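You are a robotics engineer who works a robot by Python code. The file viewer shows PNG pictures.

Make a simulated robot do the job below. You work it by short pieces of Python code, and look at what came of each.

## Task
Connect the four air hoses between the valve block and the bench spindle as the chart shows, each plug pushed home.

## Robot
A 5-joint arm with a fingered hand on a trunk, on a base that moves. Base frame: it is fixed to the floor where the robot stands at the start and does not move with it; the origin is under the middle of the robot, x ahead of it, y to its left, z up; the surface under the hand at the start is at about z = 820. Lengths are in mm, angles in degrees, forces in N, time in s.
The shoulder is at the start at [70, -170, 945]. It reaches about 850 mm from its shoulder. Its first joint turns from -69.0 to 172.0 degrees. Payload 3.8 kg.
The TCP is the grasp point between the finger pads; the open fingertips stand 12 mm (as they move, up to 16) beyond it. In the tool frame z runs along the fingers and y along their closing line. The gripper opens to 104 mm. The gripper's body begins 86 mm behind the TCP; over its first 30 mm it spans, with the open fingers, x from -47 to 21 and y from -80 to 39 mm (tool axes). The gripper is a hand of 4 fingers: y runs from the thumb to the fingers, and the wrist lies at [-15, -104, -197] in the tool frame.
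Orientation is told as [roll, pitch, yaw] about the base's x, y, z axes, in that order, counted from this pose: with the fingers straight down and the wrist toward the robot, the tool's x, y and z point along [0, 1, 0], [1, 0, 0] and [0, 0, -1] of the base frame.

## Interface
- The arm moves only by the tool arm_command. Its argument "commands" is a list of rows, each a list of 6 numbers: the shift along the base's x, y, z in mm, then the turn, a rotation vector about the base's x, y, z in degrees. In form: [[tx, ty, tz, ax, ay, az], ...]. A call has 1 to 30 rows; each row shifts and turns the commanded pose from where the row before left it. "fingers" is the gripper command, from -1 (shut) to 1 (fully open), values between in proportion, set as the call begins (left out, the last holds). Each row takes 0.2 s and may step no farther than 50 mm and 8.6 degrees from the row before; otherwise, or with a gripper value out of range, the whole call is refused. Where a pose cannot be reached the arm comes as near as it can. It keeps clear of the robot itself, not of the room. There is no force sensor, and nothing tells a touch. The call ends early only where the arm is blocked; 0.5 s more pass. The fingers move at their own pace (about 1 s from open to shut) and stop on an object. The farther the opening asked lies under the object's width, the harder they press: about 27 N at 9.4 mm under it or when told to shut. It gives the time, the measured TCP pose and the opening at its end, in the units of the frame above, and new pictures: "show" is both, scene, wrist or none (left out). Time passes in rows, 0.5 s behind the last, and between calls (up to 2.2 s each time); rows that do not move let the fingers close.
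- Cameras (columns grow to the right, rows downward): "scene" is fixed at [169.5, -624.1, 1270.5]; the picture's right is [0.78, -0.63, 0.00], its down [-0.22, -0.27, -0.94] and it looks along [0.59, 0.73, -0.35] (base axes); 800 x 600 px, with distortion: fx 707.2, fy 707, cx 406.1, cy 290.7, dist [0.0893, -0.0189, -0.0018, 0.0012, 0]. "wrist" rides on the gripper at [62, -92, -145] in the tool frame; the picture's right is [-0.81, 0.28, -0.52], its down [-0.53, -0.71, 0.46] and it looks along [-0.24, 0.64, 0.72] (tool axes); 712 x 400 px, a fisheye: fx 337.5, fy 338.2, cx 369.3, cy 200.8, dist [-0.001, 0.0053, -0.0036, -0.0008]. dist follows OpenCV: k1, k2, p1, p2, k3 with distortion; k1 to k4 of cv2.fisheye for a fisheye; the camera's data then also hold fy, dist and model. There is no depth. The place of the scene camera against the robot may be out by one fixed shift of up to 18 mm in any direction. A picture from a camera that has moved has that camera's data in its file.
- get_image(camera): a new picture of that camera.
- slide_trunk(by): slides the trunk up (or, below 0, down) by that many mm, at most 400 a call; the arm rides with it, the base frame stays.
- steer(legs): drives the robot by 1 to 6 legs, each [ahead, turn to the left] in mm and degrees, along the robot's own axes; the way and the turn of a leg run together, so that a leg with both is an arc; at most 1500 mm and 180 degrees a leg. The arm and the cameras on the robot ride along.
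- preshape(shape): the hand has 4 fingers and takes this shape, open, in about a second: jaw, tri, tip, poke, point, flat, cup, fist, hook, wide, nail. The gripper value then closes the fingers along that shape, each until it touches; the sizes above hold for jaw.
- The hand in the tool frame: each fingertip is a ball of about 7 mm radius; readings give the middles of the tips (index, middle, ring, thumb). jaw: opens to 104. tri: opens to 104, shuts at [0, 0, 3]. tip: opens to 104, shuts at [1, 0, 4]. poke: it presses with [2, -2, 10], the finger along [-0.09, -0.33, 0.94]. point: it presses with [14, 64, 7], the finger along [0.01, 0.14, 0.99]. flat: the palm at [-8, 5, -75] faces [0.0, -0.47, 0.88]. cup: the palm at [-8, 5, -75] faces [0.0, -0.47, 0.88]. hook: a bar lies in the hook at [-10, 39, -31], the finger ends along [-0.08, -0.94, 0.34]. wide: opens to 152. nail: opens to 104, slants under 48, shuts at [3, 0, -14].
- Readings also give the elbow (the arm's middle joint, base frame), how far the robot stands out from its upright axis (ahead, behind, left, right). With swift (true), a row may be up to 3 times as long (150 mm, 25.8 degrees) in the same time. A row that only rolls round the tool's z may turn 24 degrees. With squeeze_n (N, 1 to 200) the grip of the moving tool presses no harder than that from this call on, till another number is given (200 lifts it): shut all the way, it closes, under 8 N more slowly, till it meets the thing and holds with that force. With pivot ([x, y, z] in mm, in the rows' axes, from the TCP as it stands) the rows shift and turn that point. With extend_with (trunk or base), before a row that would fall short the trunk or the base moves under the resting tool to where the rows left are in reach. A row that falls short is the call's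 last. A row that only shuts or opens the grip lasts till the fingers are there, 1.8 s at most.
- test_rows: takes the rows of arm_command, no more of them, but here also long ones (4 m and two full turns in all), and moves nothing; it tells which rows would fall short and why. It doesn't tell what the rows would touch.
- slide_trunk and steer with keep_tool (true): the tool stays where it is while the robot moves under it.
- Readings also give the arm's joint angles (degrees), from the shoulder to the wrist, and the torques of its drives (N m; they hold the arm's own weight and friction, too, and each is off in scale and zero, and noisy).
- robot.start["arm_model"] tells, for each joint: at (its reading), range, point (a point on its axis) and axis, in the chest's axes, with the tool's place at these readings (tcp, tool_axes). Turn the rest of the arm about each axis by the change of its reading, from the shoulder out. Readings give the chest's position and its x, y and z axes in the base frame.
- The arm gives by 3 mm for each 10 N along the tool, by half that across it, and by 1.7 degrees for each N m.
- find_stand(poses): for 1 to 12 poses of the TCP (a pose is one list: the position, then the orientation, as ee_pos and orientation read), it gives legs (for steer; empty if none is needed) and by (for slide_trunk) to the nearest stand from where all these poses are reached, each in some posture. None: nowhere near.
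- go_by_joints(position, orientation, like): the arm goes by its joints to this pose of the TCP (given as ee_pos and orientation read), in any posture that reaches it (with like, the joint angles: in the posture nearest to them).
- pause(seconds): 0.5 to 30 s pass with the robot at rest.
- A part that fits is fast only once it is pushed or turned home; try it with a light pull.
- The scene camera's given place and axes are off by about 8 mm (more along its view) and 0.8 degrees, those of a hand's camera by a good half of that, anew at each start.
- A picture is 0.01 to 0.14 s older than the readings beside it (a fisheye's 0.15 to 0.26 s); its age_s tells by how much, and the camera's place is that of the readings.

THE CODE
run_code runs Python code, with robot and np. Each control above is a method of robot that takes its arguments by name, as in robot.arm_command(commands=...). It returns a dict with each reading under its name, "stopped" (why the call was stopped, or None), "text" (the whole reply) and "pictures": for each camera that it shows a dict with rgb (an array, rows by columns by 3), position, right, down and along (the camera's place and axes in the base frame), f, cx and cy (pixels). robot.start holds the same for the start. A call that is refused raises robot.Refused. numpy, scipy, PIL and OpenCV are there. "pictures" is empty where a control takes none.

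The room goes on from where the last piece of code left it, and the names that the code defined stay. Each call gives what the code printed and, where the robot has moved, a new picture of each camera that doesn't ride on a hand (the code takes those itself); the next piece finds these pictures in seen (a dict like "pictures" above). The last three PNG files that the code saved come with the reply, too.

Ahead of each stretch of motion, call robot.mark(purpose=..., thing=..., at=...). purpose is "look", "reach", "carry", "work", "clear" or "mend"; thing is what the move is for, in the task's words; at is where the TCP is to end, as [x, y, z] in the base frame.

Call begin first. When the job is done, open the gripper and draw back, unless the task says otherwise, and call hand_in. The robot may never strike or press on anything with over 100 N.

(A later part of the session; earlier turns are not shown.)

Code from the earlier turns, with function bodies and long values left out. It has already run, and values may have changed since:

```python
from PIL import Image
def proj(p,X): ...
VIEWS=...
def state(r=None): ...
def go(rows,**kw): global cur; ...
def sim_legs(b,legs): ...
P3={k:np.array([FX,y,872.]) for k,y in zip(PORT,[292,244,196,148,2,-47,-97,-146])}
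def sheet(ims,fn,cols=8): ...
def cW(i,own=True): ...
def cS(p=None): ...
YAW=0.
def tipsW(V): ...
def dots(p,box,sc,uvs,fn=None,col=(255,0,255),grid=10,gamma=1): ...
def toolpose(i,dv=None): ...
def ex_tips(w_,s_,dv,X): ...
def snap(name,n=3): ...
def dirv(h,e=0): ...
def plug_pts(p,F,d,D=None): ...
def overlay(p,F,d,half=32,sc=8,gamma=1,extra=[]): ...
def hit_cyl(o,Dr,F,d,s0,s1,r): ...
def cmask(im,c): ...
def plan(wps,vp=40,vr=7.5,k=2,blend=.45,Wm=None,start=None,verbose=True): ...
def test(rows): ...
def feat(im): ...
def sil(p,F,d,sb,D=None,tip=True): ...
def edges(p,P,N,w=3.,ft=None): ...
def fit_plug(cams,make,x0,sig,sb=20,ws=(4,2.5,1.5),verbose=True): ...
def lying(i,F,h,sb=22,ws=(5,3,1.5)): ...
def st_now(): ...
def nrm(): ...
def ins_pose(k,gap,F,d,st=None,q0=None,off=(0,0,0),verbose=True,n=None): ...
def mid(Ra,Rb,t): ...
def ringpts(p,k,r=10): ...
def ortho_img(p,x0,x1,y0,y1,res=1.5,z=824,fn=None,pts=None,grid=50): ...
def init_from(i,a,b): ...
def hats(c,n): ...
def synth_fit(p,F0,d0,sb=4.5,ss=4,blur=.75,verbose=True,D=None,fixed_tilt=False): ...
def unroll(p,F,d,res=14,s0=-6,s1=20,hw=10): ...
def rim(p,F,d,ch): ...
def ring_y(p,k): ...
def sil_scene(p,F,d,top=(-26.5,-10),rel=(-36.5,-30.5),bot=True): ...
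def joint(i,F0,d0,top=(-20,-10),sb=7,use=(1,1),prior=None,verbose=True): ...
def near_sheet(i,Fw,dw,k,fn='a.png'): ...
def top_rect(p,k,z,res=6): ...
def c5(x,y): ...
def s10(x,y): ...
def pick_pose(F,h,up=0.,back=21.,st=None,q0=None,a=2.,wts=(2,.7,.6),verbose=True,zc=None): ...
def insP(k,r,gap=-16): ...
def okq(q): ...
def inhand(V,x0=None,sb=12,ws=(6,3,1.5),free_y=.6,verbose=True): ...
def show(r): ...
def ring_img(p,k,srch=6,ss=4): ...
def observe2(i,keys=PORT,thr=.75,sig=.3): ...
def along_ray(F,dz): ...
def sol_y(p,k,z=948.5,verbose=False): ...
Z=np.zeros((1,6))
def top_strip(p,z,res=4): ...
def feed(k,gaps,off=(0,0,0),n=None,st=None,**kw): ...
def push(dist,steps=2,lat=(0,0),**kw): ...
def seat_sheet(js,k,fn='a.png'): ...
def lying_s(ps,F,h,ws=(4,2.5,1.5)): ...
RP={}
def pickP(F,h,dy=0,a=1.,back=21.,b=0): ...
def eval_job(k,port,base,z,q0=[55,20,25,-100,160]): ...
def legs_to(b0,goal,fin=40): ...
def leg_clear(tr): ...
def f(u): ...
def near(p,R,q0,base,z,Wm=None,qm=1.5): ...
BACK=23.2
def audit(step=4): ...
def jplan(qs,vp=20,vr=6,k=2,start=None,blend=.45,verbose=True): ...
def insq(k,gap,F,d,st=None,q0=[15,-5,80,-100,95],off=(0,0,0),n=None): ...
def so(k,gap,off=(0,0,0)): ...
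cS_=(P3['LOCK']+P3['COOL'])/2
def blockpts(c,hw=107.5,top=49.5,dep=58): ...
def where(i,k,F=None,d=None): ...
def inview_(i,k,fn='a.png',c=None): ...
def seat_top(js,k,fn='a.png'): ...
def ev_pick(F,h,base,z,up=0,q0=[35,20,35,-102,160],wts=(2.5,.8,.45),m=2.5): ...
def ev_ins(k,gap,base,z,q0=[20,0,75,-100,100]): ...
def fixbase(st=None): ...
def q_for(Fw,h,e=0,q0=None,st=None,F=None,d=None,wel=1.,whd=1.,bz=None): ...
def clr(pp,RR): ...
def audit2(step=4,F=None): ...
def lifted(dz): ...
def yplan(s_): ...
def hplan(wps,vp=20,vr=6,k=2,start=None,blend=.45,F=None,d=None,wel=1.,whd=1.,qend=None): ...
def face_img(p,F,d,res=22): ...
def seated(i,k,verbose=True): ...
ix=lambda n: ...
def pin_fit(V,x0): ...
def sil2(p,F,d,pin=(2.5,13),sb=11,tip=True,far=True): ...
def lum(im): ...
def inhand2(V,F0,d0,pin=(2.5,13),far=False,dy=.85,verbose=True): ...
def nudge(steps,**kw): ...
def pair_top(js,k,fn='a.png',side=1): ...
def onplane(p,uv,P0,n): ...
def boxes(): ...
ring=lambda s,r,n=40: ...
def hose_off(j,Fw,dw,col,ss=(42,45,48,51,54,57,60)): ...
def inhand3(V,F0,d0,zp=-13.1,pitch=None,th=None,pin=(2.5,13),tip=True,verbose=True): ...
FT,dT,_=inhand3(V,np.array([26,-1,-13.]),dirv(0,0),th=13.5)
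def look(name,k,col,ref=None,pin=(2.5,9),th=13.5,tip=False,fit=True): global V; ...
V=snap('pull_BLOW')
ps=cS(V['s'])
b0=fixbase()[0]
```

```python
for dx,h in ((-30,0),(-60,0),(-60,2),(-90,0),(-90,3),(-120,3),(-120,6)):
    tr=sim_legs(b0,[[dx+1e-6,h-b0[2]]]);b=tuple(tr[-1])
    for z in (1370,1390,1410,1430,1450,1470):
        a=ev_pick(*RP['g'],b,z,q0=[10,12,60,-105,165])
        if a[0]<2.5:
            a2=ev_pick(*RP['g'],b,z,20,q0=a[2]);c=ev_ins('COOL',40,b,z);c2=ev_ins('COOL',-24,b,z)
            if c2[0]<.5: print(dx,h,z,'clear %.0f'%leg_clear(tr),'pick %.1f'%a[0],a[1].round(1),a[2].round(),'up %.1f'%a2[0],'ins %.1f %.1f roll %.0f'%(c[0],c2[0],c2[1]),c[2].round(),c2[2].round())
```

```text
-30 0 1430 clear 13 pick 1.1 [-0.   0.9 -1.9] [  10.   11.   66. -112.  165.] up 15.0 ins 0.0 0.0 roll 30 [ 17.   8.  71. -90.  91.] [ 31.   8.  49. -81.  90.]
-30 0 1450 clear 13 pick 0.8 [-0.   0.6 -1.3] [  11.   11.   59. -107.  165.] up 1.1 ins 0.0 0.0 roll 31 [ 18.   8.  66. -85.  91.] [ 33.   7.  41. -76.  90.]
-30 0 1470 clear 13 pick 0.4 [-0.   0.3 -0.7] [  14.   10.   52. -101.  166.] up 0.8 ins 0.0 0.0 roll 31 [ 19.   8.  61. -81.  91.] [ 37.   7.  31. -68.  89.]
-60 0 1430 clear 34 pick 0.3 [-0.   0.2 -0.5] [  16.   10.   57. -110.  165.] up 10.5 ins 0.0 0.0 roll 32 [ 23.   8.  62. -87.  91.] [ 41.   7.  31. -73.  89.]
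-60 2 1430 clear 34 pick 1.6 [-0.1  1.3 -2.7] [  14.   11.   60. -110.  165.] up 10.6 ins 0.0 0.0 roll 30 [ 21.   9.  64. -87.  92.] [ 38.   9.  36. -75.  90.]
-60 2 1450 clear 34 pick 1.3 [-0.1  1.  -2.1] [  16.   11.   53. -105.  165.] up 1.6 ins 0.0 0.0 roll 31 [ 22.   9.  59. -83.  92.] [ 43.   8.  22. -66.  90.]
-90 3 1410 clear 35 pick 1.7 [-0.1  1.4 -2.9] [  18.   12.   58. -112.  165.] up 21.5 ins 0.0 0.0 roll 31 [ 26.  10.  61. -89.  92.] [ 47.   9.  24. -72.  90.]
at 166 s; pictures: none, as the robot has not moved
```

```python
p0_,R0_,q_,b_,z_=state();Fw=p0_+R0_@FT;d_=R0_@dT;hd=np.degrees(np.arctan2(d_[1],d_[0]))
q1=q_for(Fw-14*R0_[:,2]-4*nrm(),hd,0);q2=q_for(Fw-22*R0_[:,2]-22*nrm(),hd,0,q0=q1)
rows=jplan([q1,q2],vp=16,vr=6,k=1);audit2(10)
robot.mark(purpose='clear',thing='blue hose plug in the BLOW port',at=[748,-102,955])
r=go(np.vstack([[[0]*6],rows]),fingers=-1+2*25/104,squeeze_n=12)
assert r['stopped'] is None and r['width']>20
zG=1448
cur=robot.slide_trunk(by=zG-state()[4]);show(cur)
robot.mark(purpose='reach',thing='green hose, spindle-end plug',at=[547,-211,814])
cur=robot.steer(legs=[[-42,-10.8]]);show(cur)
V=snap('hi_gR')
u=proj(cS(),P3['FREE'])
Image.fromarray(V['p']['rgb']).resize((1424,800),Image.BICUBIC).save('b.png')
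bN,zN=fixbase();a=ev_pick(*RP['g'],bN,zN,q0=[10,12,60,-105,165]);aH=ev_pick(*RP['g'],bN,zN,18,q0=a[2]);print(a,aH);qH=aH[2]
aU=ev_pick(RP['g'][0]+[8,8,0],-72,bN,zN,45,q0=qH,wts=(.3,.3,.3));print(aU)
rows=jplan([aU[2],qH],vp=34,vr=7.5);audit2(3);test(rows)
```

```text
q_for [  14.2   14.3   88.3 -106.2   96.8] err [ 0. -0. -0.  0. -0.]
q_for [  11.3   14.9   93.7 -108.9   97.4] err [ 0. -0. -0.  0. -0.]
rows 4
[770. -93. 858.] pin [813. -98. 869.] head -2 el -0 roll 24 [  15.   14.   85. -104.   97.] low 845 (3, 'spb', 7)
[767. -97. 866.] pin [ 810. -102.  878.] head -2 el -0 roll 23 [  14.   14.   87. -105.   97.] low 854 (5, 'spb', 7)
[ 756. -100.  874.] pin [ 799. -105.  886.] head -2 el 0 roll 22 [  13.   15.   91. -108.   97.] low 863 (18, 'spb', 7)
[ 748. -102.  877.] pin [ 791. -106.  889.] head -2 el -0 roll 22 [  11.   15.   94. -109.   97.] low 866 (26, 'spb', 7)
t 168.8 stop None p [743.3, -102.3, 876.2] o [-1.6, 22.1, -90.7] w 24.8 tips [[3.4, 19.6, -13.2], [2.8, -20.1, -14.4]] 
 q [  10.7   14.9   94.3 -108.9   97.3] tau [ 8.72  4.81  5.43 -0.2  -0.18] chest [252.5, 92.7, 1372.2] base [252.8, 90.2, 10.8]
 NOTE ["joints allow a turn about the tool's z of: [10.0, -10.0]"]
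t 170.2 stop None p [744.0, -102.9, 952.0] o [-1.7, 22.1, -90.7] w 24.8 tips [[3.4, 19.6, -13.2], [2.8, -20.1, -14.4]] 
 q [  10.8   14.8   94.3 -109.    97.3] tau [ 8.71  4.88  5.82 -0.25 -0.12] chest [251.9, 91.9, 1444.8] base [252.7, 90.1, 10.8]
t 172.0 stop None p [658.1, -193.1, 952.3] o [-1.7, 21.9, -101.4] w 24.8 tips [[3.4, 19.6, -13.2], [2.8, -20.1, -14.4]] 
 q [  10.8   14.9   94.4 -109.2   97.2] tau [ 8.12  5.43  5.7  -0.2  -0.14] chest [212.1, 87.3, 1447.0] base [211.3, 90.1, 0.1]
(np.float64(0.5899029212028452), array([-0.02,  0.47, -1.  ]), array([  13.47,   10.5 ,   57.68, -107.19,  165.31])) (np.float64(0.8753111444690028), array([-0.04,  0.7 , -1.49]), array([  11.85,   10.86,   63.79, -111.58,  165.  ]))
(np.float64(2.647194268423216), array([ 8.78,  0.59, -0.58]), array([   4.  ,   11.45,   82.4 , -112.5 ,  158.68]))
rows 12
[ 658. -193.  952.] pin [ 700. -205.  964.] head -12 el -0 roll 22 [  11.   15.   94. -109.   97.] low 941 (136, 'spb', 1)
[ 635. -195.  923.] pin [ 671. -219.  934.] head -30 el -2 roll 20 [   9.   14.   91. -110.  115.] low 913 (138, 'spb', 3)
[ 607. -198.  895.] pin [ 635. -231.  906.] head -47 el -1 roll 17 [   7.   13.   88. -111.  132.] low 888 (154, 'spb', 3)
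[ 573. -202.  871.] pin [ 591. -241.  884.] head -64 el 1 roll 12 [   5.   12.   84. -112.  149.] low 868 (165, 'spb', 37)
[ 558. -204.  858.] pin [ 571. -245.  873.] head -71 el 3 roll 9 [   5.   12.   81. -112.  157.] low 858 (168, 'spb', 37)
[ 551. -208.  845.] pin [ 562. -249.  860.] head -76 el 3 roll 5 [   8.   11.   74. -112.  162.] low 848 (161, 'spb', 37)
[ 551. -209.  842.] pin [ 560. -250.  857.] head -77 el 3 roll 4 [   9.   11.   72. -112.  162.] low 845 (158, 'spb', 37)
[ 550. -209.  839.] pin [ 559. -251.  854.] head -78 el 3 roll 3 [  10.   11.   69. -112.  163.] low 843 (156, 'spb', 37)
[ 549. -210.  836.] pin [ 557. -252.  851.] head -79 el 3 roll 1 [  11.   11.   67. -112.  164.] low 841 (150, 'spb', 36)
[ 547. -211.  833.] pin [ 556. -252.  848.] head -80 el 4 roll 0 [  12.   11.   65. -112.  165.] low 839 (145, 'spb', 36)
[ 547. -211.  832.] pin [ 555. -253.  847.] head -81 el 4 roll -0 [  12.   11.   64. -112.  165.] low 838 (143, 'spb', 36)
every row is in reach
fingertips at the last pose, as now bent (base frame): [[527.0, -217.0, 846.0], [548.0, -200.0, 881.0], [548.0, -184.0, 889.0], [566.0, -209.0, 848.0]]
at 172 s; pictures: scene, b.png
```

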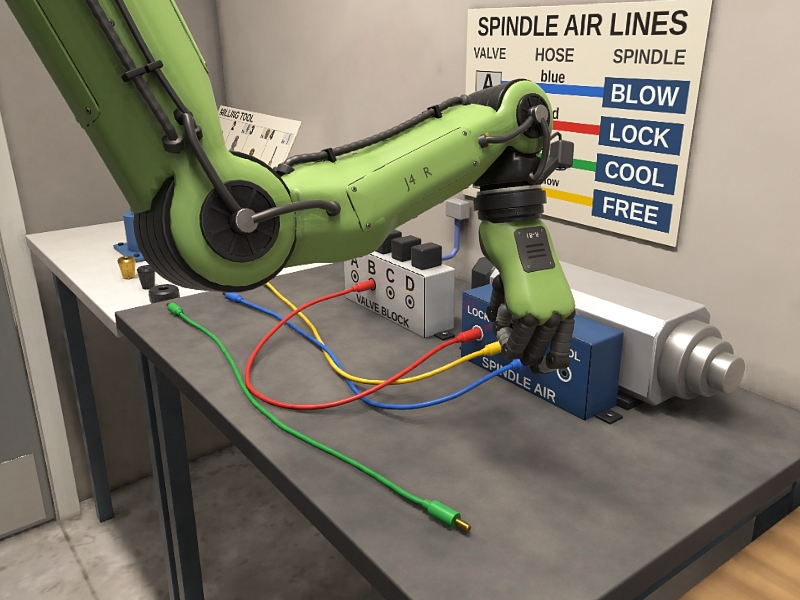

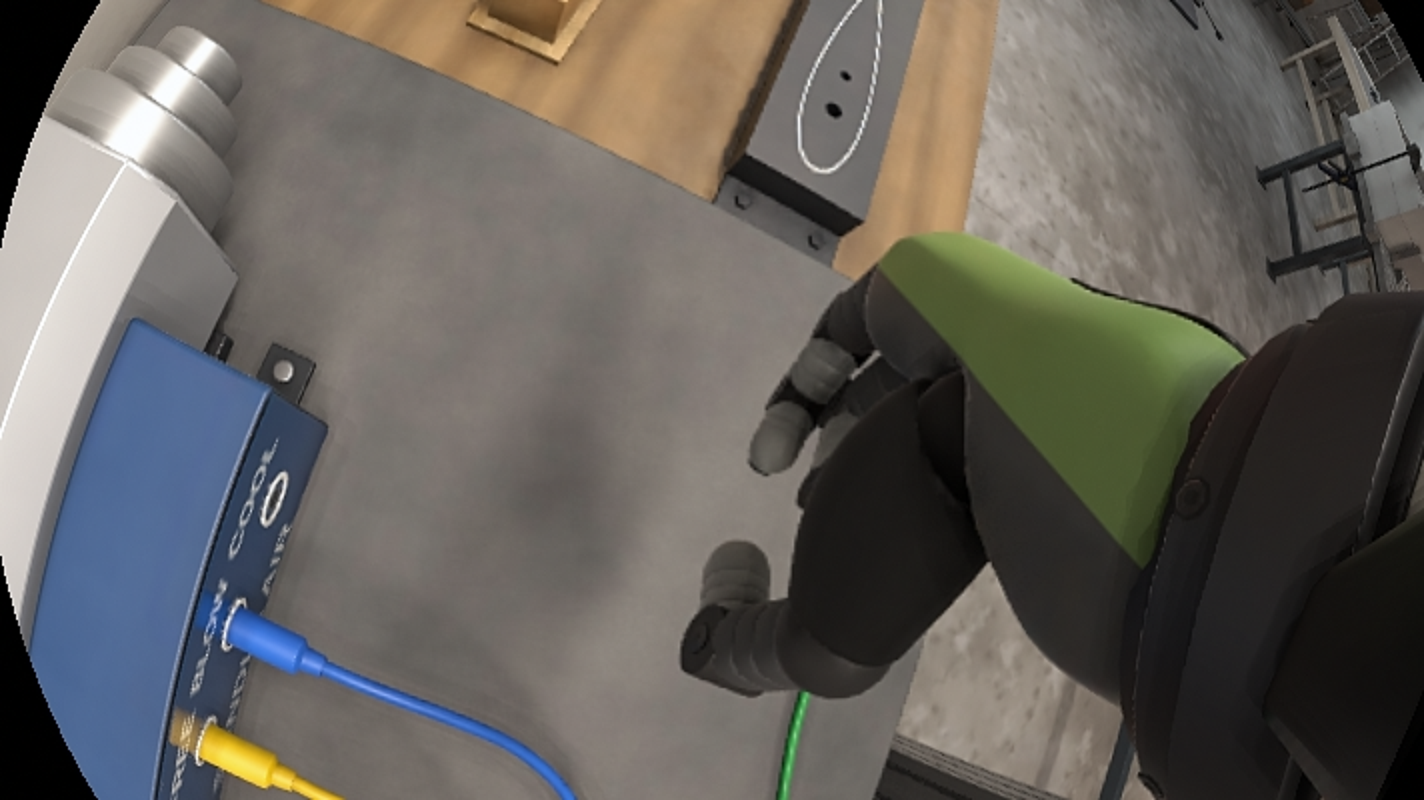

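```python
r=go(np.vstack([rows,Z]))
V=snap('pre_gR')
F2,h2_=lying(-1,*RP['g'])
sheet([overlay(cW(-1),F2,dirv(h2_),half=70,sc=5)],'a.png',1)
pp,RR=pick_pose(F2,h2_,-0.5,back=BACK,a=1,q0=a[2],wts=(2.5,.8,.45),st=st_now())
rows=plan([(pp,RR)],vp=8,k=1,start=st_now());audit2();print(rows);test(rows)
```

```text
t 175.0 stop None p [545.5, -211.6, 834.6] o [1.5, 0.0, -170.1] w 24.8 tips [[3.4, 19.6, -13.2], [2.8, -20.1, -14.4]] 
 q [  11.9   10.8   63.9 -111.8  165. ] tau [ 7.33  4.37  5.02 -0.79 -0.16] chest [210.6, 87.5, 1447.2] base [211.4, 90.1, 0.1]
 NOTE ["joints allow a turn about the tool's z of: [0.0, 0.0]"]
fit [ 550.83 -236.72  -80.02] rms px 0.365
pick pose [ 545.01 -212.32  813.66] pos err 0.0 rot err (roll,tilt,yaw) [-0.    0.04 -0.09] q [  13.46   10.5    57.18 -106.63  164.59]
rows 4 max err [0.   0.02] end err [0.   0.02] q end [  13.47   10.54   57.35 -106.82  164.56] qmin [  11.9    10.54   57.35 -111.8   164.56] qmax [  13.47   10.8    63.9  -106.82  165.  ]
[ 546. -211.  834.] pin [ 554. -253.  849.] head -81 el 4 roll -0 [  12.   11.   64. -112.  165.] low 840 (145, 'spb', 36)
[ 546. -212.  828.] pin [ 554. -253.  843.] head -81 el 3 roll -0 [  12.   11.   62. -110.  165.] low 834 (141, 'spb', 36)
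[ 545. -212.  821.] pin [ 553. -254.  836.] head -81 el 3 roll -0 [  13.   11.   60. -109.  165.] low 827 (138, 'spb', 36)
[ 545. -212.  815.] pin [ 553. -254.  830.] head -81 el 3 roll -0 [  13.   11.   58. -107.  165.] low 821 (135, 'spb', 36)
[ 545. -212.  814.] pin [ 553. -254.  828.] head -81 el 3 roll -0 [  13.   11.   57. -107.  165.] low 820 (134, 'spb', 36)
[[-0.14 -0.15 -3.39  0.09  0.    0.02]
 [-0.28 -0.3  -6.78  0.19  0.01  0.04]
 [-0.28 -0.3  -6.78  0.19  0.01  0.04]
 [-0.14 -0.15 -3.39  0.1   0.    0.02]]
every row is in reach
fingertips at the last pose, as now bent (base frame): [[526.0, -218.0, 826.0], [547.0, -201.0, 861.0], [547.0, -185.0, 868.0], [565.0, -210.0, 828.0]]
at 175 s; pictures: scene, a.png
```

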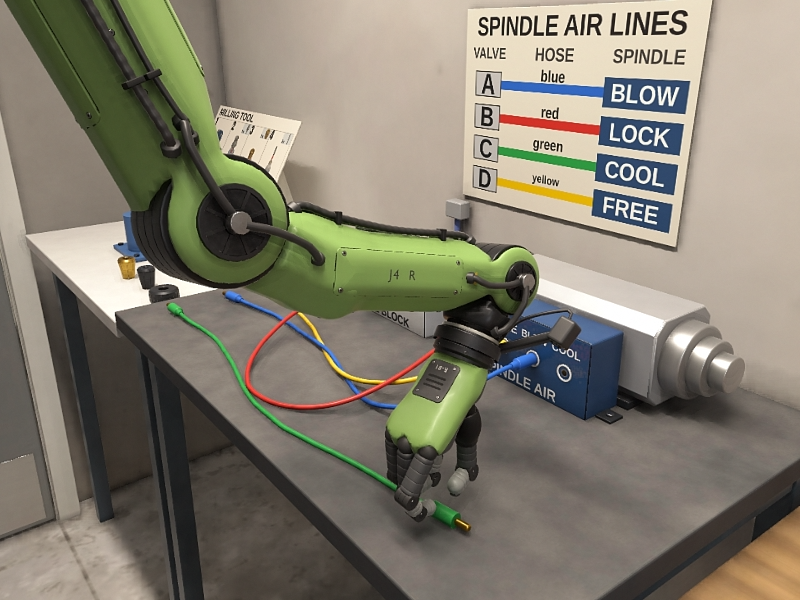

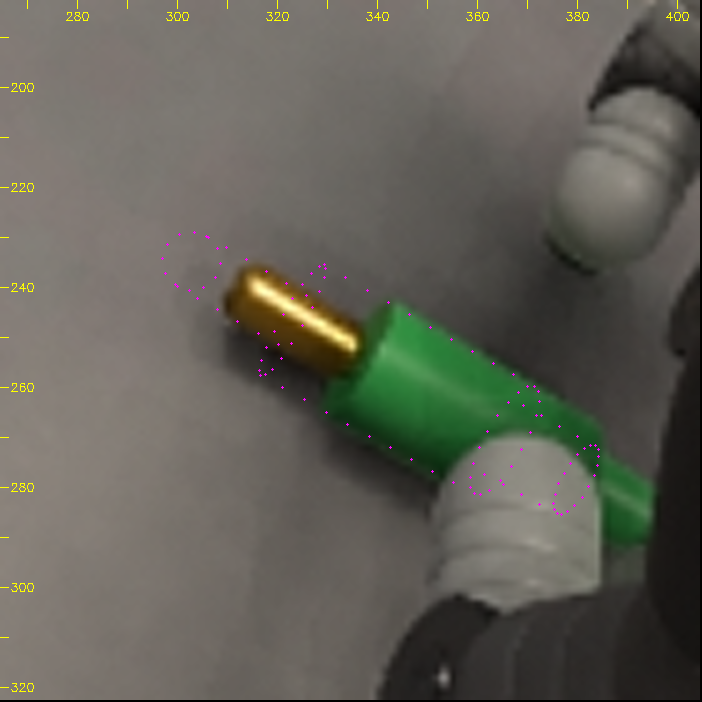

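```python
F2,h2_=lying(-1,F2-8.5*dirv(h2_),h2_)
sheet([overlay(cW(-1),F2,dirv(h2_),half=70,sc=5)],'a.png',1)
pp,RR=pick_pose(F2,h2_,-0.5,back=BACK,a=1,q0=a[2],wts=(2.5,.8,.45),st=st_now())
p0_,R0_=st_now()[:2]
rows=plan([(pp+[0,0,12],mid(R0_,RR,.7)),(pp,RR)],vp=8,k=1,start=st_now());audit2(8);print(rows);test(rows)
```

```text
fit [ 549.4  -228.55  -80.34] rms px 0.415
pick pose [ 543.72 -204.09  813.67] pos err 0.0 rot err (roll,tilt,yaw) [ 0.   -0.07  0.15] q [  13.09    9.79   57.96 -107.17  165.56]
rows 4 max err [0.  0.1] end err [0.   0.02] q end [  13.1     9.82   58.14 -107.36  165.53] qmin [  11.9     9.82   58.14 -111.8   165.  ] qmax [  13.1    10.8    63.9  -107.36  165.53]
[ 546. -211.  834.] pin [ 554. -253.  849.] head -81 el 4 roll -0 [  12.   11.   64. -112.  165.] low 840 (145, 'spb', 36)
[ 545. -208.  830.] pin [ 553. -250.  845.] head -81 el 3 roll -0 [  12.   10.   63. -111.  165.] low 836 (143, 'spb', 36)
[ 544. -204.  820.] pin [ 552. -246.  835.] head -81 el 3 roll -0 [  13.   10.   60. -109.  166.] low 826 (138, 'spb', 36)
[ 544. -204.  816.] pin [ 552. -246.  830.] head -81 el 3 roll -0 [  13.   10.   59. -108.  166.] low 822 (136, 'spb', 36)
[ 544. -204.  814.] pin [ 551. -246.  828.] head -81 el 3 roll -0 [  13.   10.   58. -107.  166.] low 820 (135, 'spb', 36)
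[[-0.72  2.47 -2.81  0.16  0.01 -0.1 ]
 [-1.2   4.15 -6.2   0.29  0.02 -0.18]
 [-0.21  0.73 -7.53  0.17 -0.   -0.11]
 [-0.   -0.   -3.81  0.07  0.   -0.05]]
every row is in reach
fingertips at the last pose, as now bent (base frame): [[525.0, -210.0, 826.0], [546.0, -193.0, 861.0], [546.0, -177.0, 869.0], [564.0, -202.0, 828.0]]
at 175 s; pictures: scene, a.png
```

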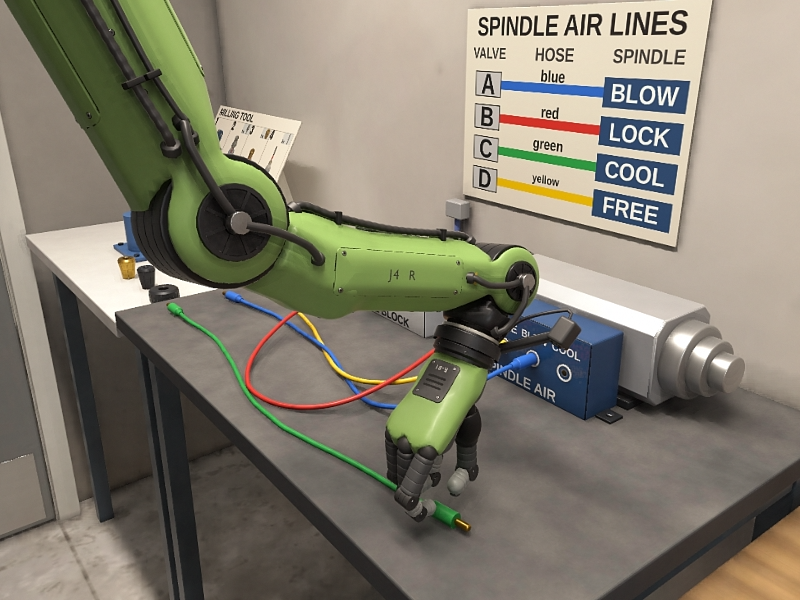

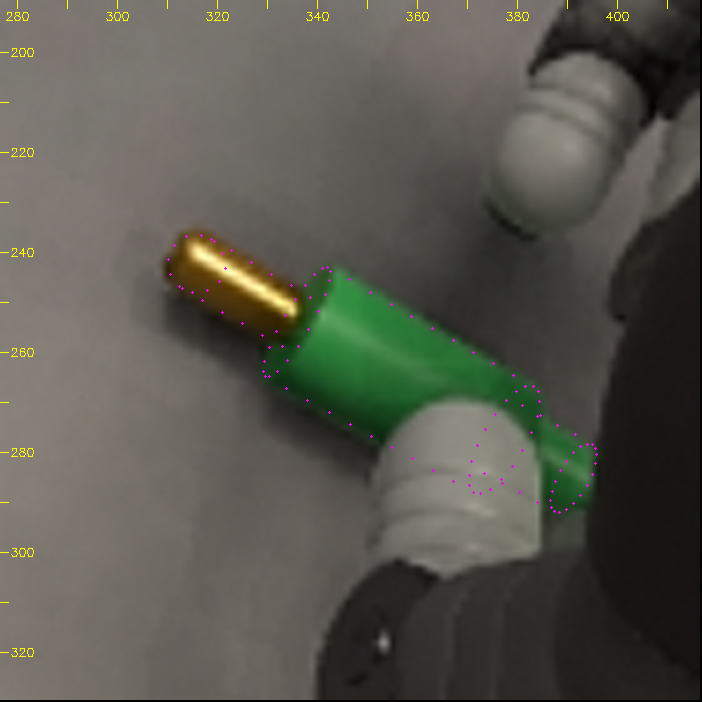

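```python
pp,RR=pick_pose(F2,h2_,0.0,back=BACK,a=1,q0=a[2],wts=(2.5,.8,.45),st=st_now())
rows=plan([(pp+[0,0,12],mid(R0_,RR,.7)),(pp,RR)],vp=8,k=1,start=st_now())
r=go(np.vstack([rows,Z]))
V=snap('at_gR');print(tipsW(V))
F3,h3=lying(-1,F2,h2_);tp,tR=toolpose(-1);Ft=tR.T@(F3-tp);print(F3,h3,'in tool',Ft,tR.T@dirv(h3))
ims=[overlay(cW(-1),F3,dirv(h3),half=70,sc=5)]
if abs(Ft[1]+1.5)<3.5 and 23<Ft[0]<27.5 and tipsW(V)[[0,3],2].max()<830 and Ft[2]<-12.0:
    r=go([[0]*6]*2,fingers=-1,squeeze_n=5)
    V=snap('shut_gR');F,d,p=inhand3(V,np.array([Ft[0],-2,-13.5]),dirv(-1,0),zp=-13.6,pitch=0);ims.append(overlay(p,F,d,half=70,sc=5))
sheet(ims,'a.png',2)
```

```text
pick pose [ 543.72 -204.09  814.17] pos err 0.0 rot err (roll,tilt,yaw) [ 0.   -0.07  0.14] q [  13.04    9.8    58.14 -107.29  165.55]
rows 4 max err [0.  0.1] end err [0.   0.02] q end [  13.05    9.83   58.32 -107.48  165.52] qmin [  11.9     9.83   58.32 -111.8   165.  ] qmax [  13.05   10.8    63.9  -107.48  165.52]
t 176.4 stop None p [541.8, -202.9, 812.8] o [1.0, -0.1, -170.7] w 24.7 tips [[2.9, 18.9, -13.9], [2.8, -20.1, -14.4]] 
 q [  12.9    9.8   58.4 -107.4  165.8] tau [ 7.98  4.19  4.36 -0.77 -0.18] chest [210.6, 87.6, 1447.2] base [211.4, 90.1, 0.1]
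 NOTE ["joints allow a turn about the tool's z of: [0.0, 0.0]"]
[[ 524.57 -209.    826.97]
 [ 545.62 -193.35  860.65]
 [ 545.49 -175.9   868.23]
 [ 563.03 -202.56  827.45]]
fit [ 549.42 -228.25  -79.78] rms px 0.445
[ 549.42 -228.25  827.  ] -79.77990752677191 in tool [ 25.93  -2.5  -13.52] [ 1.   -0.02  0.02]
t 178.4 stop None p [544.2, -202.3, 813.0] o [1.0, -0.1, -170.8] w 10.1 tips [[4.0, 11.6, -14.4], [3.5, -13.8, -15.5]] 
 q [  13.1    9.8   58.2 -107.4  165.8] tau [ 8.02  3.35  4.66 -0.71 -0.13] chest [210.7, 87.5, 1447.2] base [211.4, 90.1, 0.1]
 NOTE ["joints allow a turn about the tool's z of: [0.0, 0.0]"]
shut_gR [ 26.63  -1.15 -13.6   -5.64   0.    -0.63   0.32] th 15.5 pinch [  3.5    1.14 -13.6 ]
at 178 s; pictures: scene, a.png
```

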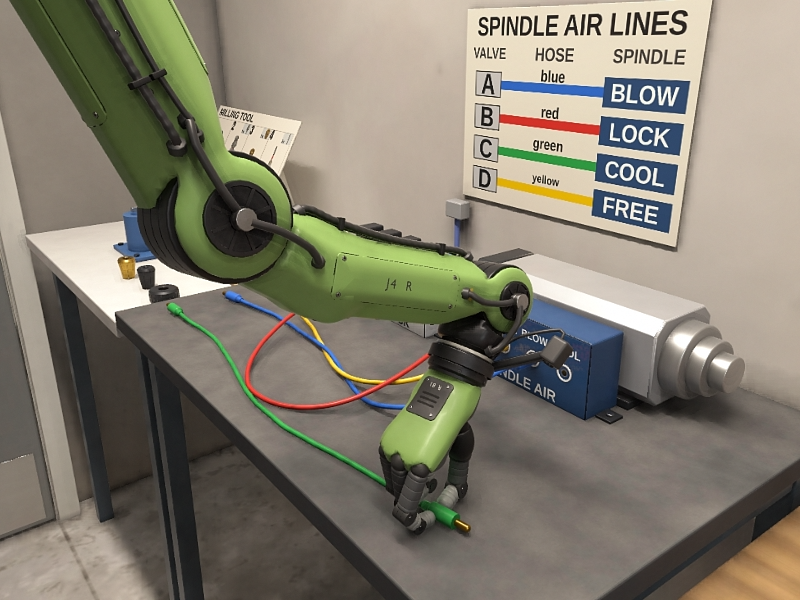

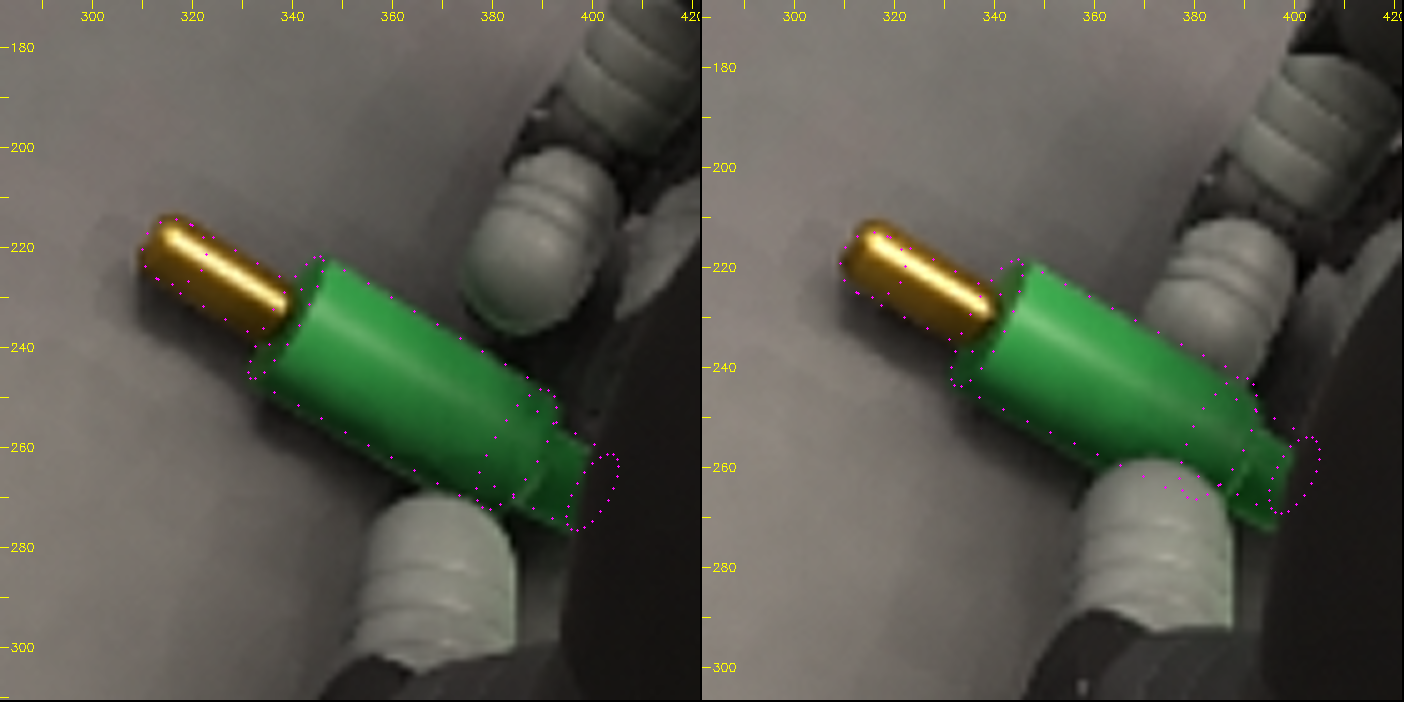

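```python
FT=np.array([25.8,-1.2,-13.1]);dT=dirv(0,0)
p0_,R0_=st_now()[:2];F0=p0_+R0_@FT
qe=insq('COOL',26,FT,dT,q0=[20,8,62,-85,91])
rows=hplan([(F0+[1,1,26],-79,1),(np.array([610,-212,872.]),-48,1),(np.array([690,-175,882.]),-12,0),(so('COOL',48,(0,-6,5)),YAW-1,0),(so('COOL',26),YAW,0)],start=st_now(),wel=.3,whd=.4,qend=qe,vp=18);audit2(4);test(rows)
```

```text
insq COOL 26 [ 22.56   7.82  59.89 -82.43  88.34] err 0.0
rows 20 max err [0.   0.   0.01] end [0. 0. 0.] jump 4.3
[ 543. -203.  813.] pin [ 551. -244.  827.] head -81 el 1 roll 0 [  13.   10.   58. -107.  166.] low 819 (135, 'spb', 36)
[ 543. -203.  819.] pin [ 552. -243.  833.] head -80 el 1 roll 0 [  12.   10.   61. -109.  165.] low 825 (139, 'spb', 36)
[ 543. -203.  826.] pin [ 552. -243.  840.] head -80 el 1 roll 0 [  12.   10.   63. -110.  165.] low 831 (144, 'spb', 36)
[ 546. -202.  837.] pin [ 556. -242.  851.] head -78 el 1 roll 3 [   9.   10.   70. -112.  164.] low 841 (156, 'spb', 37)
[ 556. -199.  843.] pin [ 568. -239.  857.] head -72 el 1 roll 9 [   5.   11.   78. -109.  159.] low 842 (164, 'spb', 37)
[ 565. -197.  847.] pin [ 579. -236.  860.] head -67 el 1 roll 13 [   3.   11.   82. -107.  155.] low 842 (166, 'spb', 37)
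[ 573. -195.  850.] pin [ 590. -233.  864.] head -62 el 1 roll 16 [   2.   11.   84. -104.  150.] low 843 (166, 'spb', 37)
[ 603. -187.  860.] pin [ 630. -218.  873.] head -44 el 1 roll 22 [  2.  12.  87. -99. 133.] low 848 (154, 'spb', 37)
[ 625. -179.  864.] pin [ 658. -205.  876.] head -33 el 1 roll 24 [  4.  11.  85. -96. 121.] low 851 (142, 'spb', 37)
[ 638. -174.  866.] pin [ 674. -196.  878.] head -26 el 0 roll 25 [  6.  11.  84. -95. 114.] low 852 (136, 'spb', 37)
[ 654. -169.  868.] pin [ 692. -186.  880.] head -18 el 0 roll 26 [  8.  11.  81. -93. 106.] low 854 (124, 'spb', 3)
[ 678. -160.  868.] pin [ 718. -171.  880.] head -9 el 0 roll 27 [ 12.  10.  76. -90.  97.] low 852 (105, 'spb', 9)
[ 688. -155.  866.] pin [ 729. -165.  878.] head -7 el -0 roll 28 [ 14.   9.  73. -89.  94.] low 850 (95, 'spb', 9)
[ 694. -152.  865.] pin [ 735. -161.  877.] head -5 el -0 roll 28 [ 15.   9.  72. -88.  93.] low 849 (90, 'spb', 9)
[ 703. -149.  863.] pin [ 745. -156.  875.] head -3 el -0 roll 29 [ 17.   9.  69. -86.  91.] low 847 (79, 'spb', 7)
[ 716. -145.  861.] pin [ 758. -152.  873.] head -2 el -0 roll 29 [ 20.   8.  64. -84.  89.] low 844 (64, 'spb', 7)
[ 720. -144.  860.] pin [ 761. -151.  872.] head -2 el -0 roll 29 [ 21.   8.  63. -84.  89.] low 843 (60, 'spb', 7)
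[ 724. -143.  859.] pin [ 765. -150.  871.] head -1 el -0 roll 30 [ 22.   8.  62. -83.  89.] low 842 (56, 'spb', 7)
[ 727. -142.  858.] pin [ 769. -149.  870.] head -1 el -0 roll 30 [ 22.   8.  60. -83.  88.] low 841 (53, 'spb', 7)
[ 728. -142.  858.] pin [ 770. -148.  870.] head -1 el 0 roll 30 [ 23.   8.  60. -82.  88.] low 841 (52, 'spb', 7)
every row is in reach
fingertips at the last pose, as now bent (base frame): [[732.0, -159.0, 865.0], [719.0, -168.0, 910.0], [703.0, -169.0, 917.0], [732.0, -138.0, 879.0]]
at 178 s; pictures: scene
```

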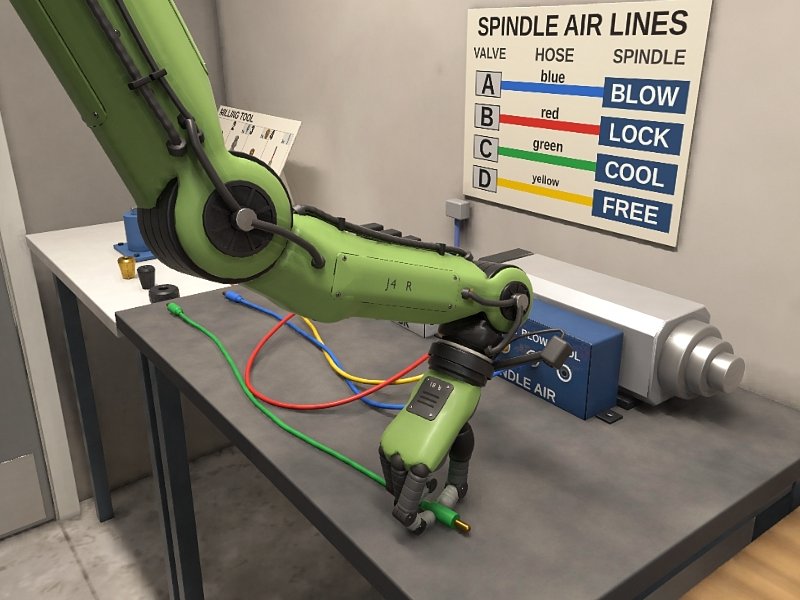

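```python
robot.mark(purpose='carry',thing='green hose plug to the COOL port',at=[772,-143,858])
r=go(np.vstack([rows,Z]),squeeze_n=12)
V=snap('so_COOL');i=len(VIEWS)-1
for th in (11,14,17):
    Fq,dq,pq=inhand3(V,FT,dT,th=th);where(-1,'COOL',Fq,dq);tp,tR=toolpose(i);print('   hose',hose_off(i,tp+tR@Fq,tR@dq,'g')[0].round(1))
Fq,dq,pq=inhand3(V,FT,dT,th=14);print(rim(pq,Fq,dq,1))
print('ref',seated(-1,'BLOW'),seated(-1,'FREE'))
dots(cW(i),(100,120,430,400),4,[proj(cW(i),blockpts(cS_)),plug_pts(cW(i),P3['BLOW'],nrm()),plug_pts(cW(i),P3['FREE'],nrm()),plug_pts(pq,Fq,dq),ringpts(cW(i),'COOL')],'b.png',grid=50,gamma=.8)
Fw,dw=tp+tR@Fq,tR@dq;u=proj(cS(),Fw-10*dw).round()
b=dots(cS(V['s']),(u[0]-35,u[1]-25,u[0]+35,u[1]+25),13,[plug_pts(cS(),Fw,dw),proj(cS(),[Fw-s_*dw for s_ in range(38,70,2)]),ringpts(cS(),'COOL')],gamma=.7)
sheet([b,face_img(pq,Fq,dq)],'a.png',2)
```

```text
t 183.0 stop None p [727.7, -142.0, 858.9] o [0.0, 29.9, -91.2] w 8.0 tips [[2.7, 10.1, -14.7], [3.5, -13.8, -15.5]] 
 q [ 22.5   7.7  60.  -82.5  88.3] tau [11.5   3.16  5.65  0.   -0.11] chest [210.6, 87.6, 1447.2] base [211.4, 90.1, 0.1]
 NOTE ["joints allow a turn about the tool's z of: [20.0, 0.0]"]
so_COOL [ 26.32   0.59 -12.64   0.7    1.15  -1.08   0.31] th 11.0 pinch [  3.5    0.31 -13.1 ]
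face rel. port [-41.45  -0.91  -0.71] pin [-25.45  -0.9   -1.1 ] head 0.0 el -1.4
   hose [0.9 1.1 0.9 0.6 0.4 0.4 0.4]
so_COOL [ 26.59  -0.1  -13.61  -1.08  -1.27  -1.09   0.26] th 14.0 pinch [  3.5    0.34 -13.1 ]
face rel. port [-41.18  -0.79   0.47] pin [-25.18  -0.69   0.92] head 0.4 el 1.6
   hose [1.9 2.5 2.4 2.2 2.2 2.2 2.4]
so_COOL [ 26.86  -0.82 -14.62  -2.81  -3.72  -1.11   0.19] th 17.0 pinch [  3.5    0.33 -13.1 ]
face rel. port [-40.91  -0.67   1.71] pin [-24.96  -0.49   2.98] head 0.6 el 4.6
   hose [2.8 3.6 3.8 3.8 3.8 4.  4.4]
so_COOL [ 26.59  -0.1  -13.61  -1.08  -1.27  -1.09   0.26] th 14.0 pinch [  3.5    0.34 -13.1 ]
(np.float64(13.723876965477247), np.float64(-0.8080037780926514), np.float64(13.99999264012998), np.float64(0.051107974417425435))
fit [-1.12 -0.59  0.04] rms px 0.39
fit [-1.05 -0.06 -0.11] rms px 0.525
ref [-1.12 -0.59  0.04] [-1.05 -0.06 -0.11]
at 183 s; pictures: scene, b.png, a.png
```

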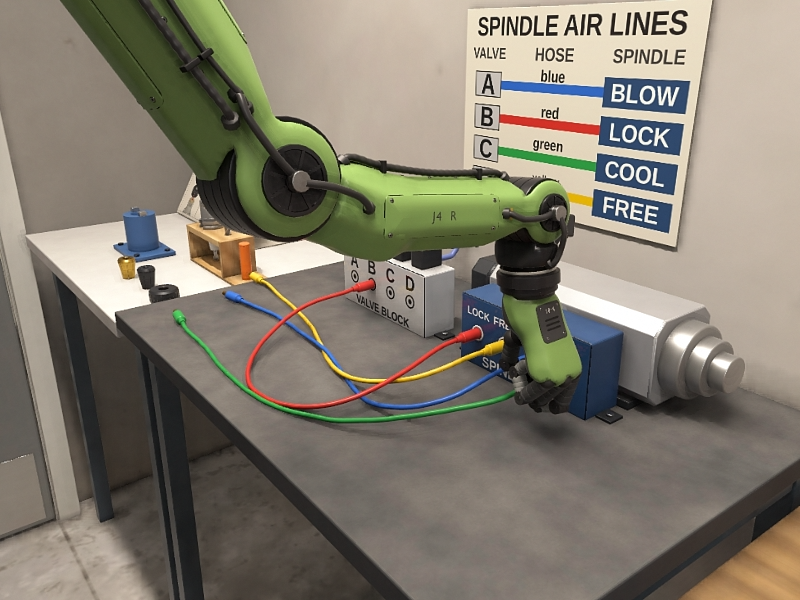

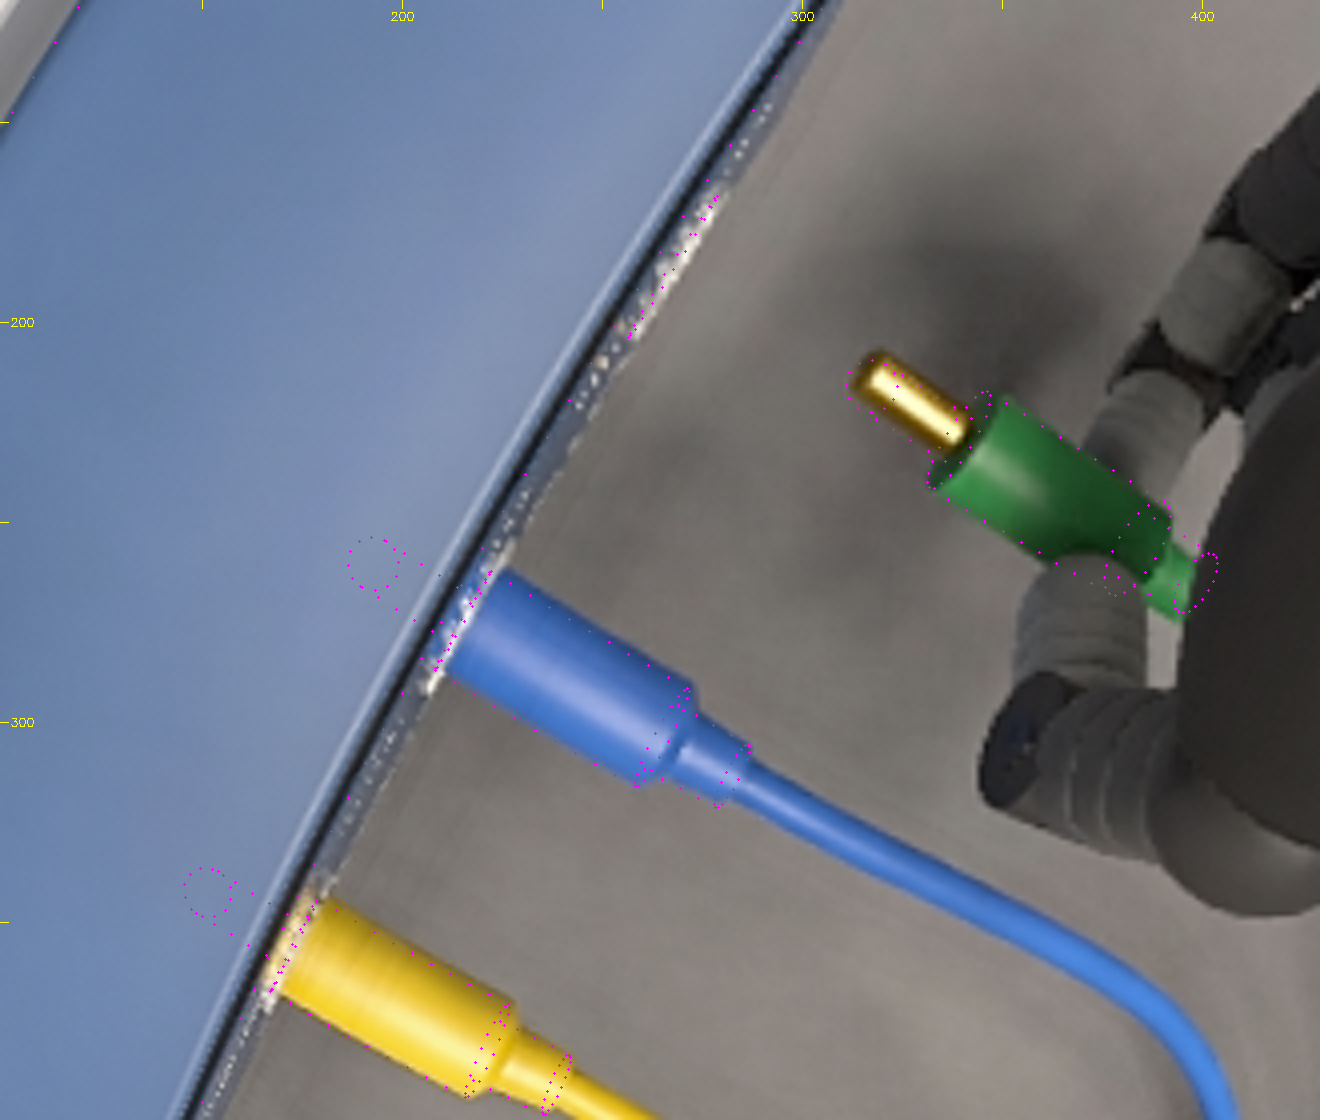

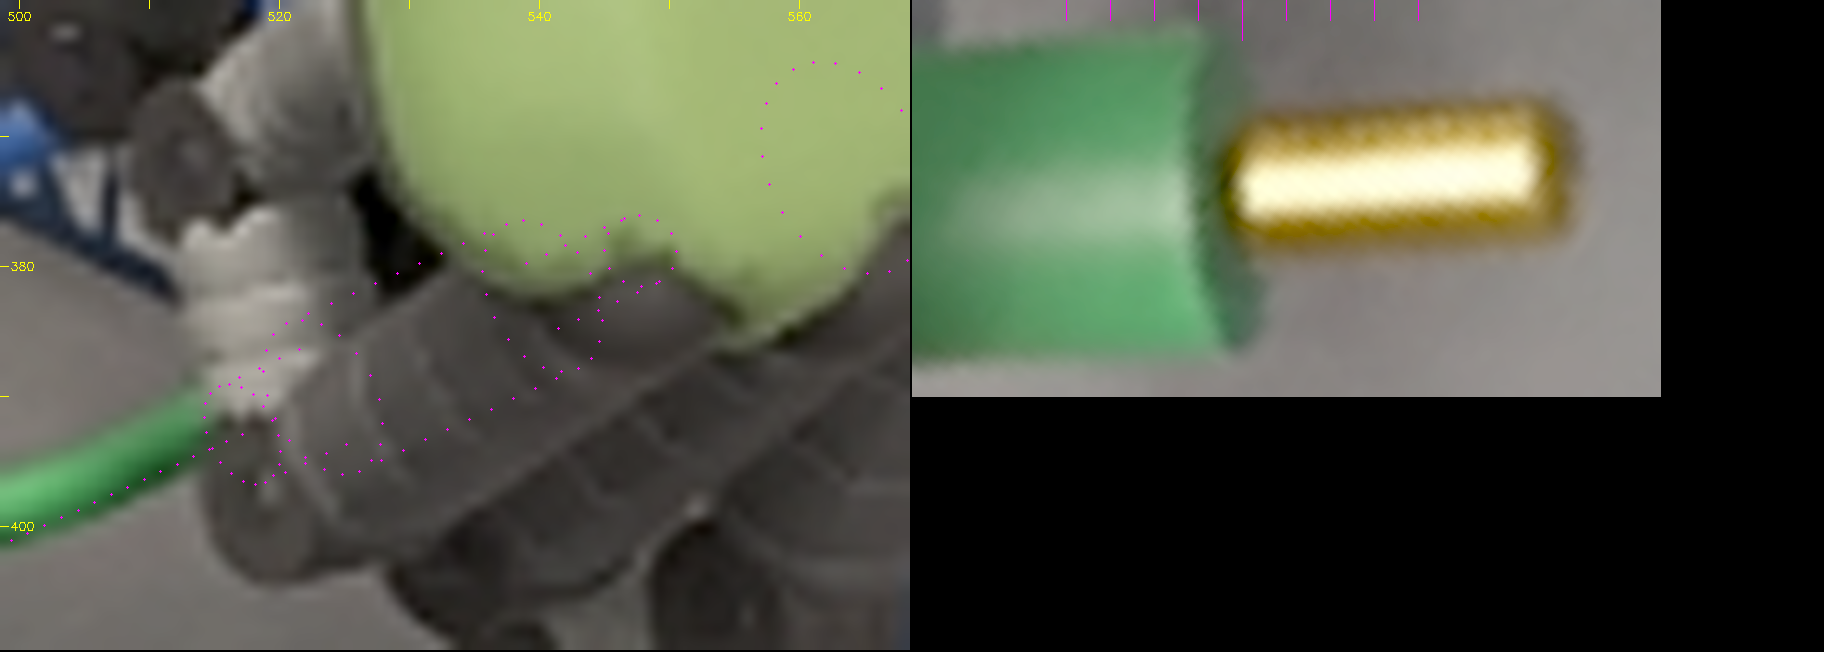

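```python
for th in (12,13.7,15.5):
    Fq,dq,pq=inhand3(V,np.array([25.7,.3,-13.6]),dirv(2,-2),th=th);Fq,dq,pq=inhand3(V,Fq,dq,th=th);where(-1,'COOL',Fq,dq);print('   hose',hose_off(i,tp+tR@Fq,tR@dq,'g')[0].round(1),np.round(rim(pq,Fq,dq,1),2))
Fq,dq,pq=inhand3(V,Fq,dq,th=13.7)
sheet([face_img(pq,Fq,dq),dots(pq,(300,200,410,290),7,[plug_pts(pq,Fq,dq)],gamma=.6)],'a.png',2)
dots(cS(V['s']),(205,250,305,325),12,[np.zeros((1,2))],'b.png',gamma=.8);
```

```text
so_COOL [ 25.77   0.35 -13.8    3.53  -1.79  -0.03   0.22] th 12.0 pinch [  3.5   -1.02 -13.1 ]
so_COOL [ 26.23   0.32 -14.44   5.45  -3.35  -1.04   0.24] th 12.0 pinch [  3.5   -1.85 -13.1 ]
face rel. port [-41.54  -1.56   0.98] pin [-25.64  -3.33   1.02] head -6.3 el 0.1
   hose [-2.5 -3.1 -3.5 -3.9 -4.  -3.9 -3.9] [14.21 -0.36 12.    0.06]
so_COOL [ 25.96  -0.04 -14.34   2.51  -3.16  -0.05   0.18] th 13.7 pinch [  3.5   -1.02 -13.1 ]
so_COOL [ 26.38  -0.08 -14.99   4.44  -4.72  -1.06   0.22] th 13.7 pinch [  3.5   -1.86 -13.1 ]
face rel. port [-41.38  -1.5    1.66] pin [-25.48  -3.21   2.18] head -6.1 el 1.8
   hose [-1.9 -2.4 -2.8 -3.  -3.  -2.9 -2.8] [14.43 -0.33 13.7   0.05]
so_COOL [ 26.14  -0.44 -14.92   1.41  -4.6   -0.07   0.14] th 15.5 pinch [  3.5   -0.99 -13.1 ]
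so_COOL [ 26.62  -0.51 -15.57   3.23  -6.1   -1.03   0.19] th 15.5 pinch [  3.5   -1.81 -13.1 ]
face rel. port [-41.15  -1.42   2.38] pin [-25.26  -3.02   3.39] head -5.8 el 3.6
   hose [-1.1 -1.4 -1.8 -1.9 -1.9 -1.6 -1.4] [14.48 -0.38 15.5   0.05]
so_COOL [ 26.2   -0.1  -14.59   3.21  -3.75  -0.14   0.26] th 13.7 pinch [  3.5   -1.38 -13.1 ]
at 183 s; pictures: a.png, b.png
```

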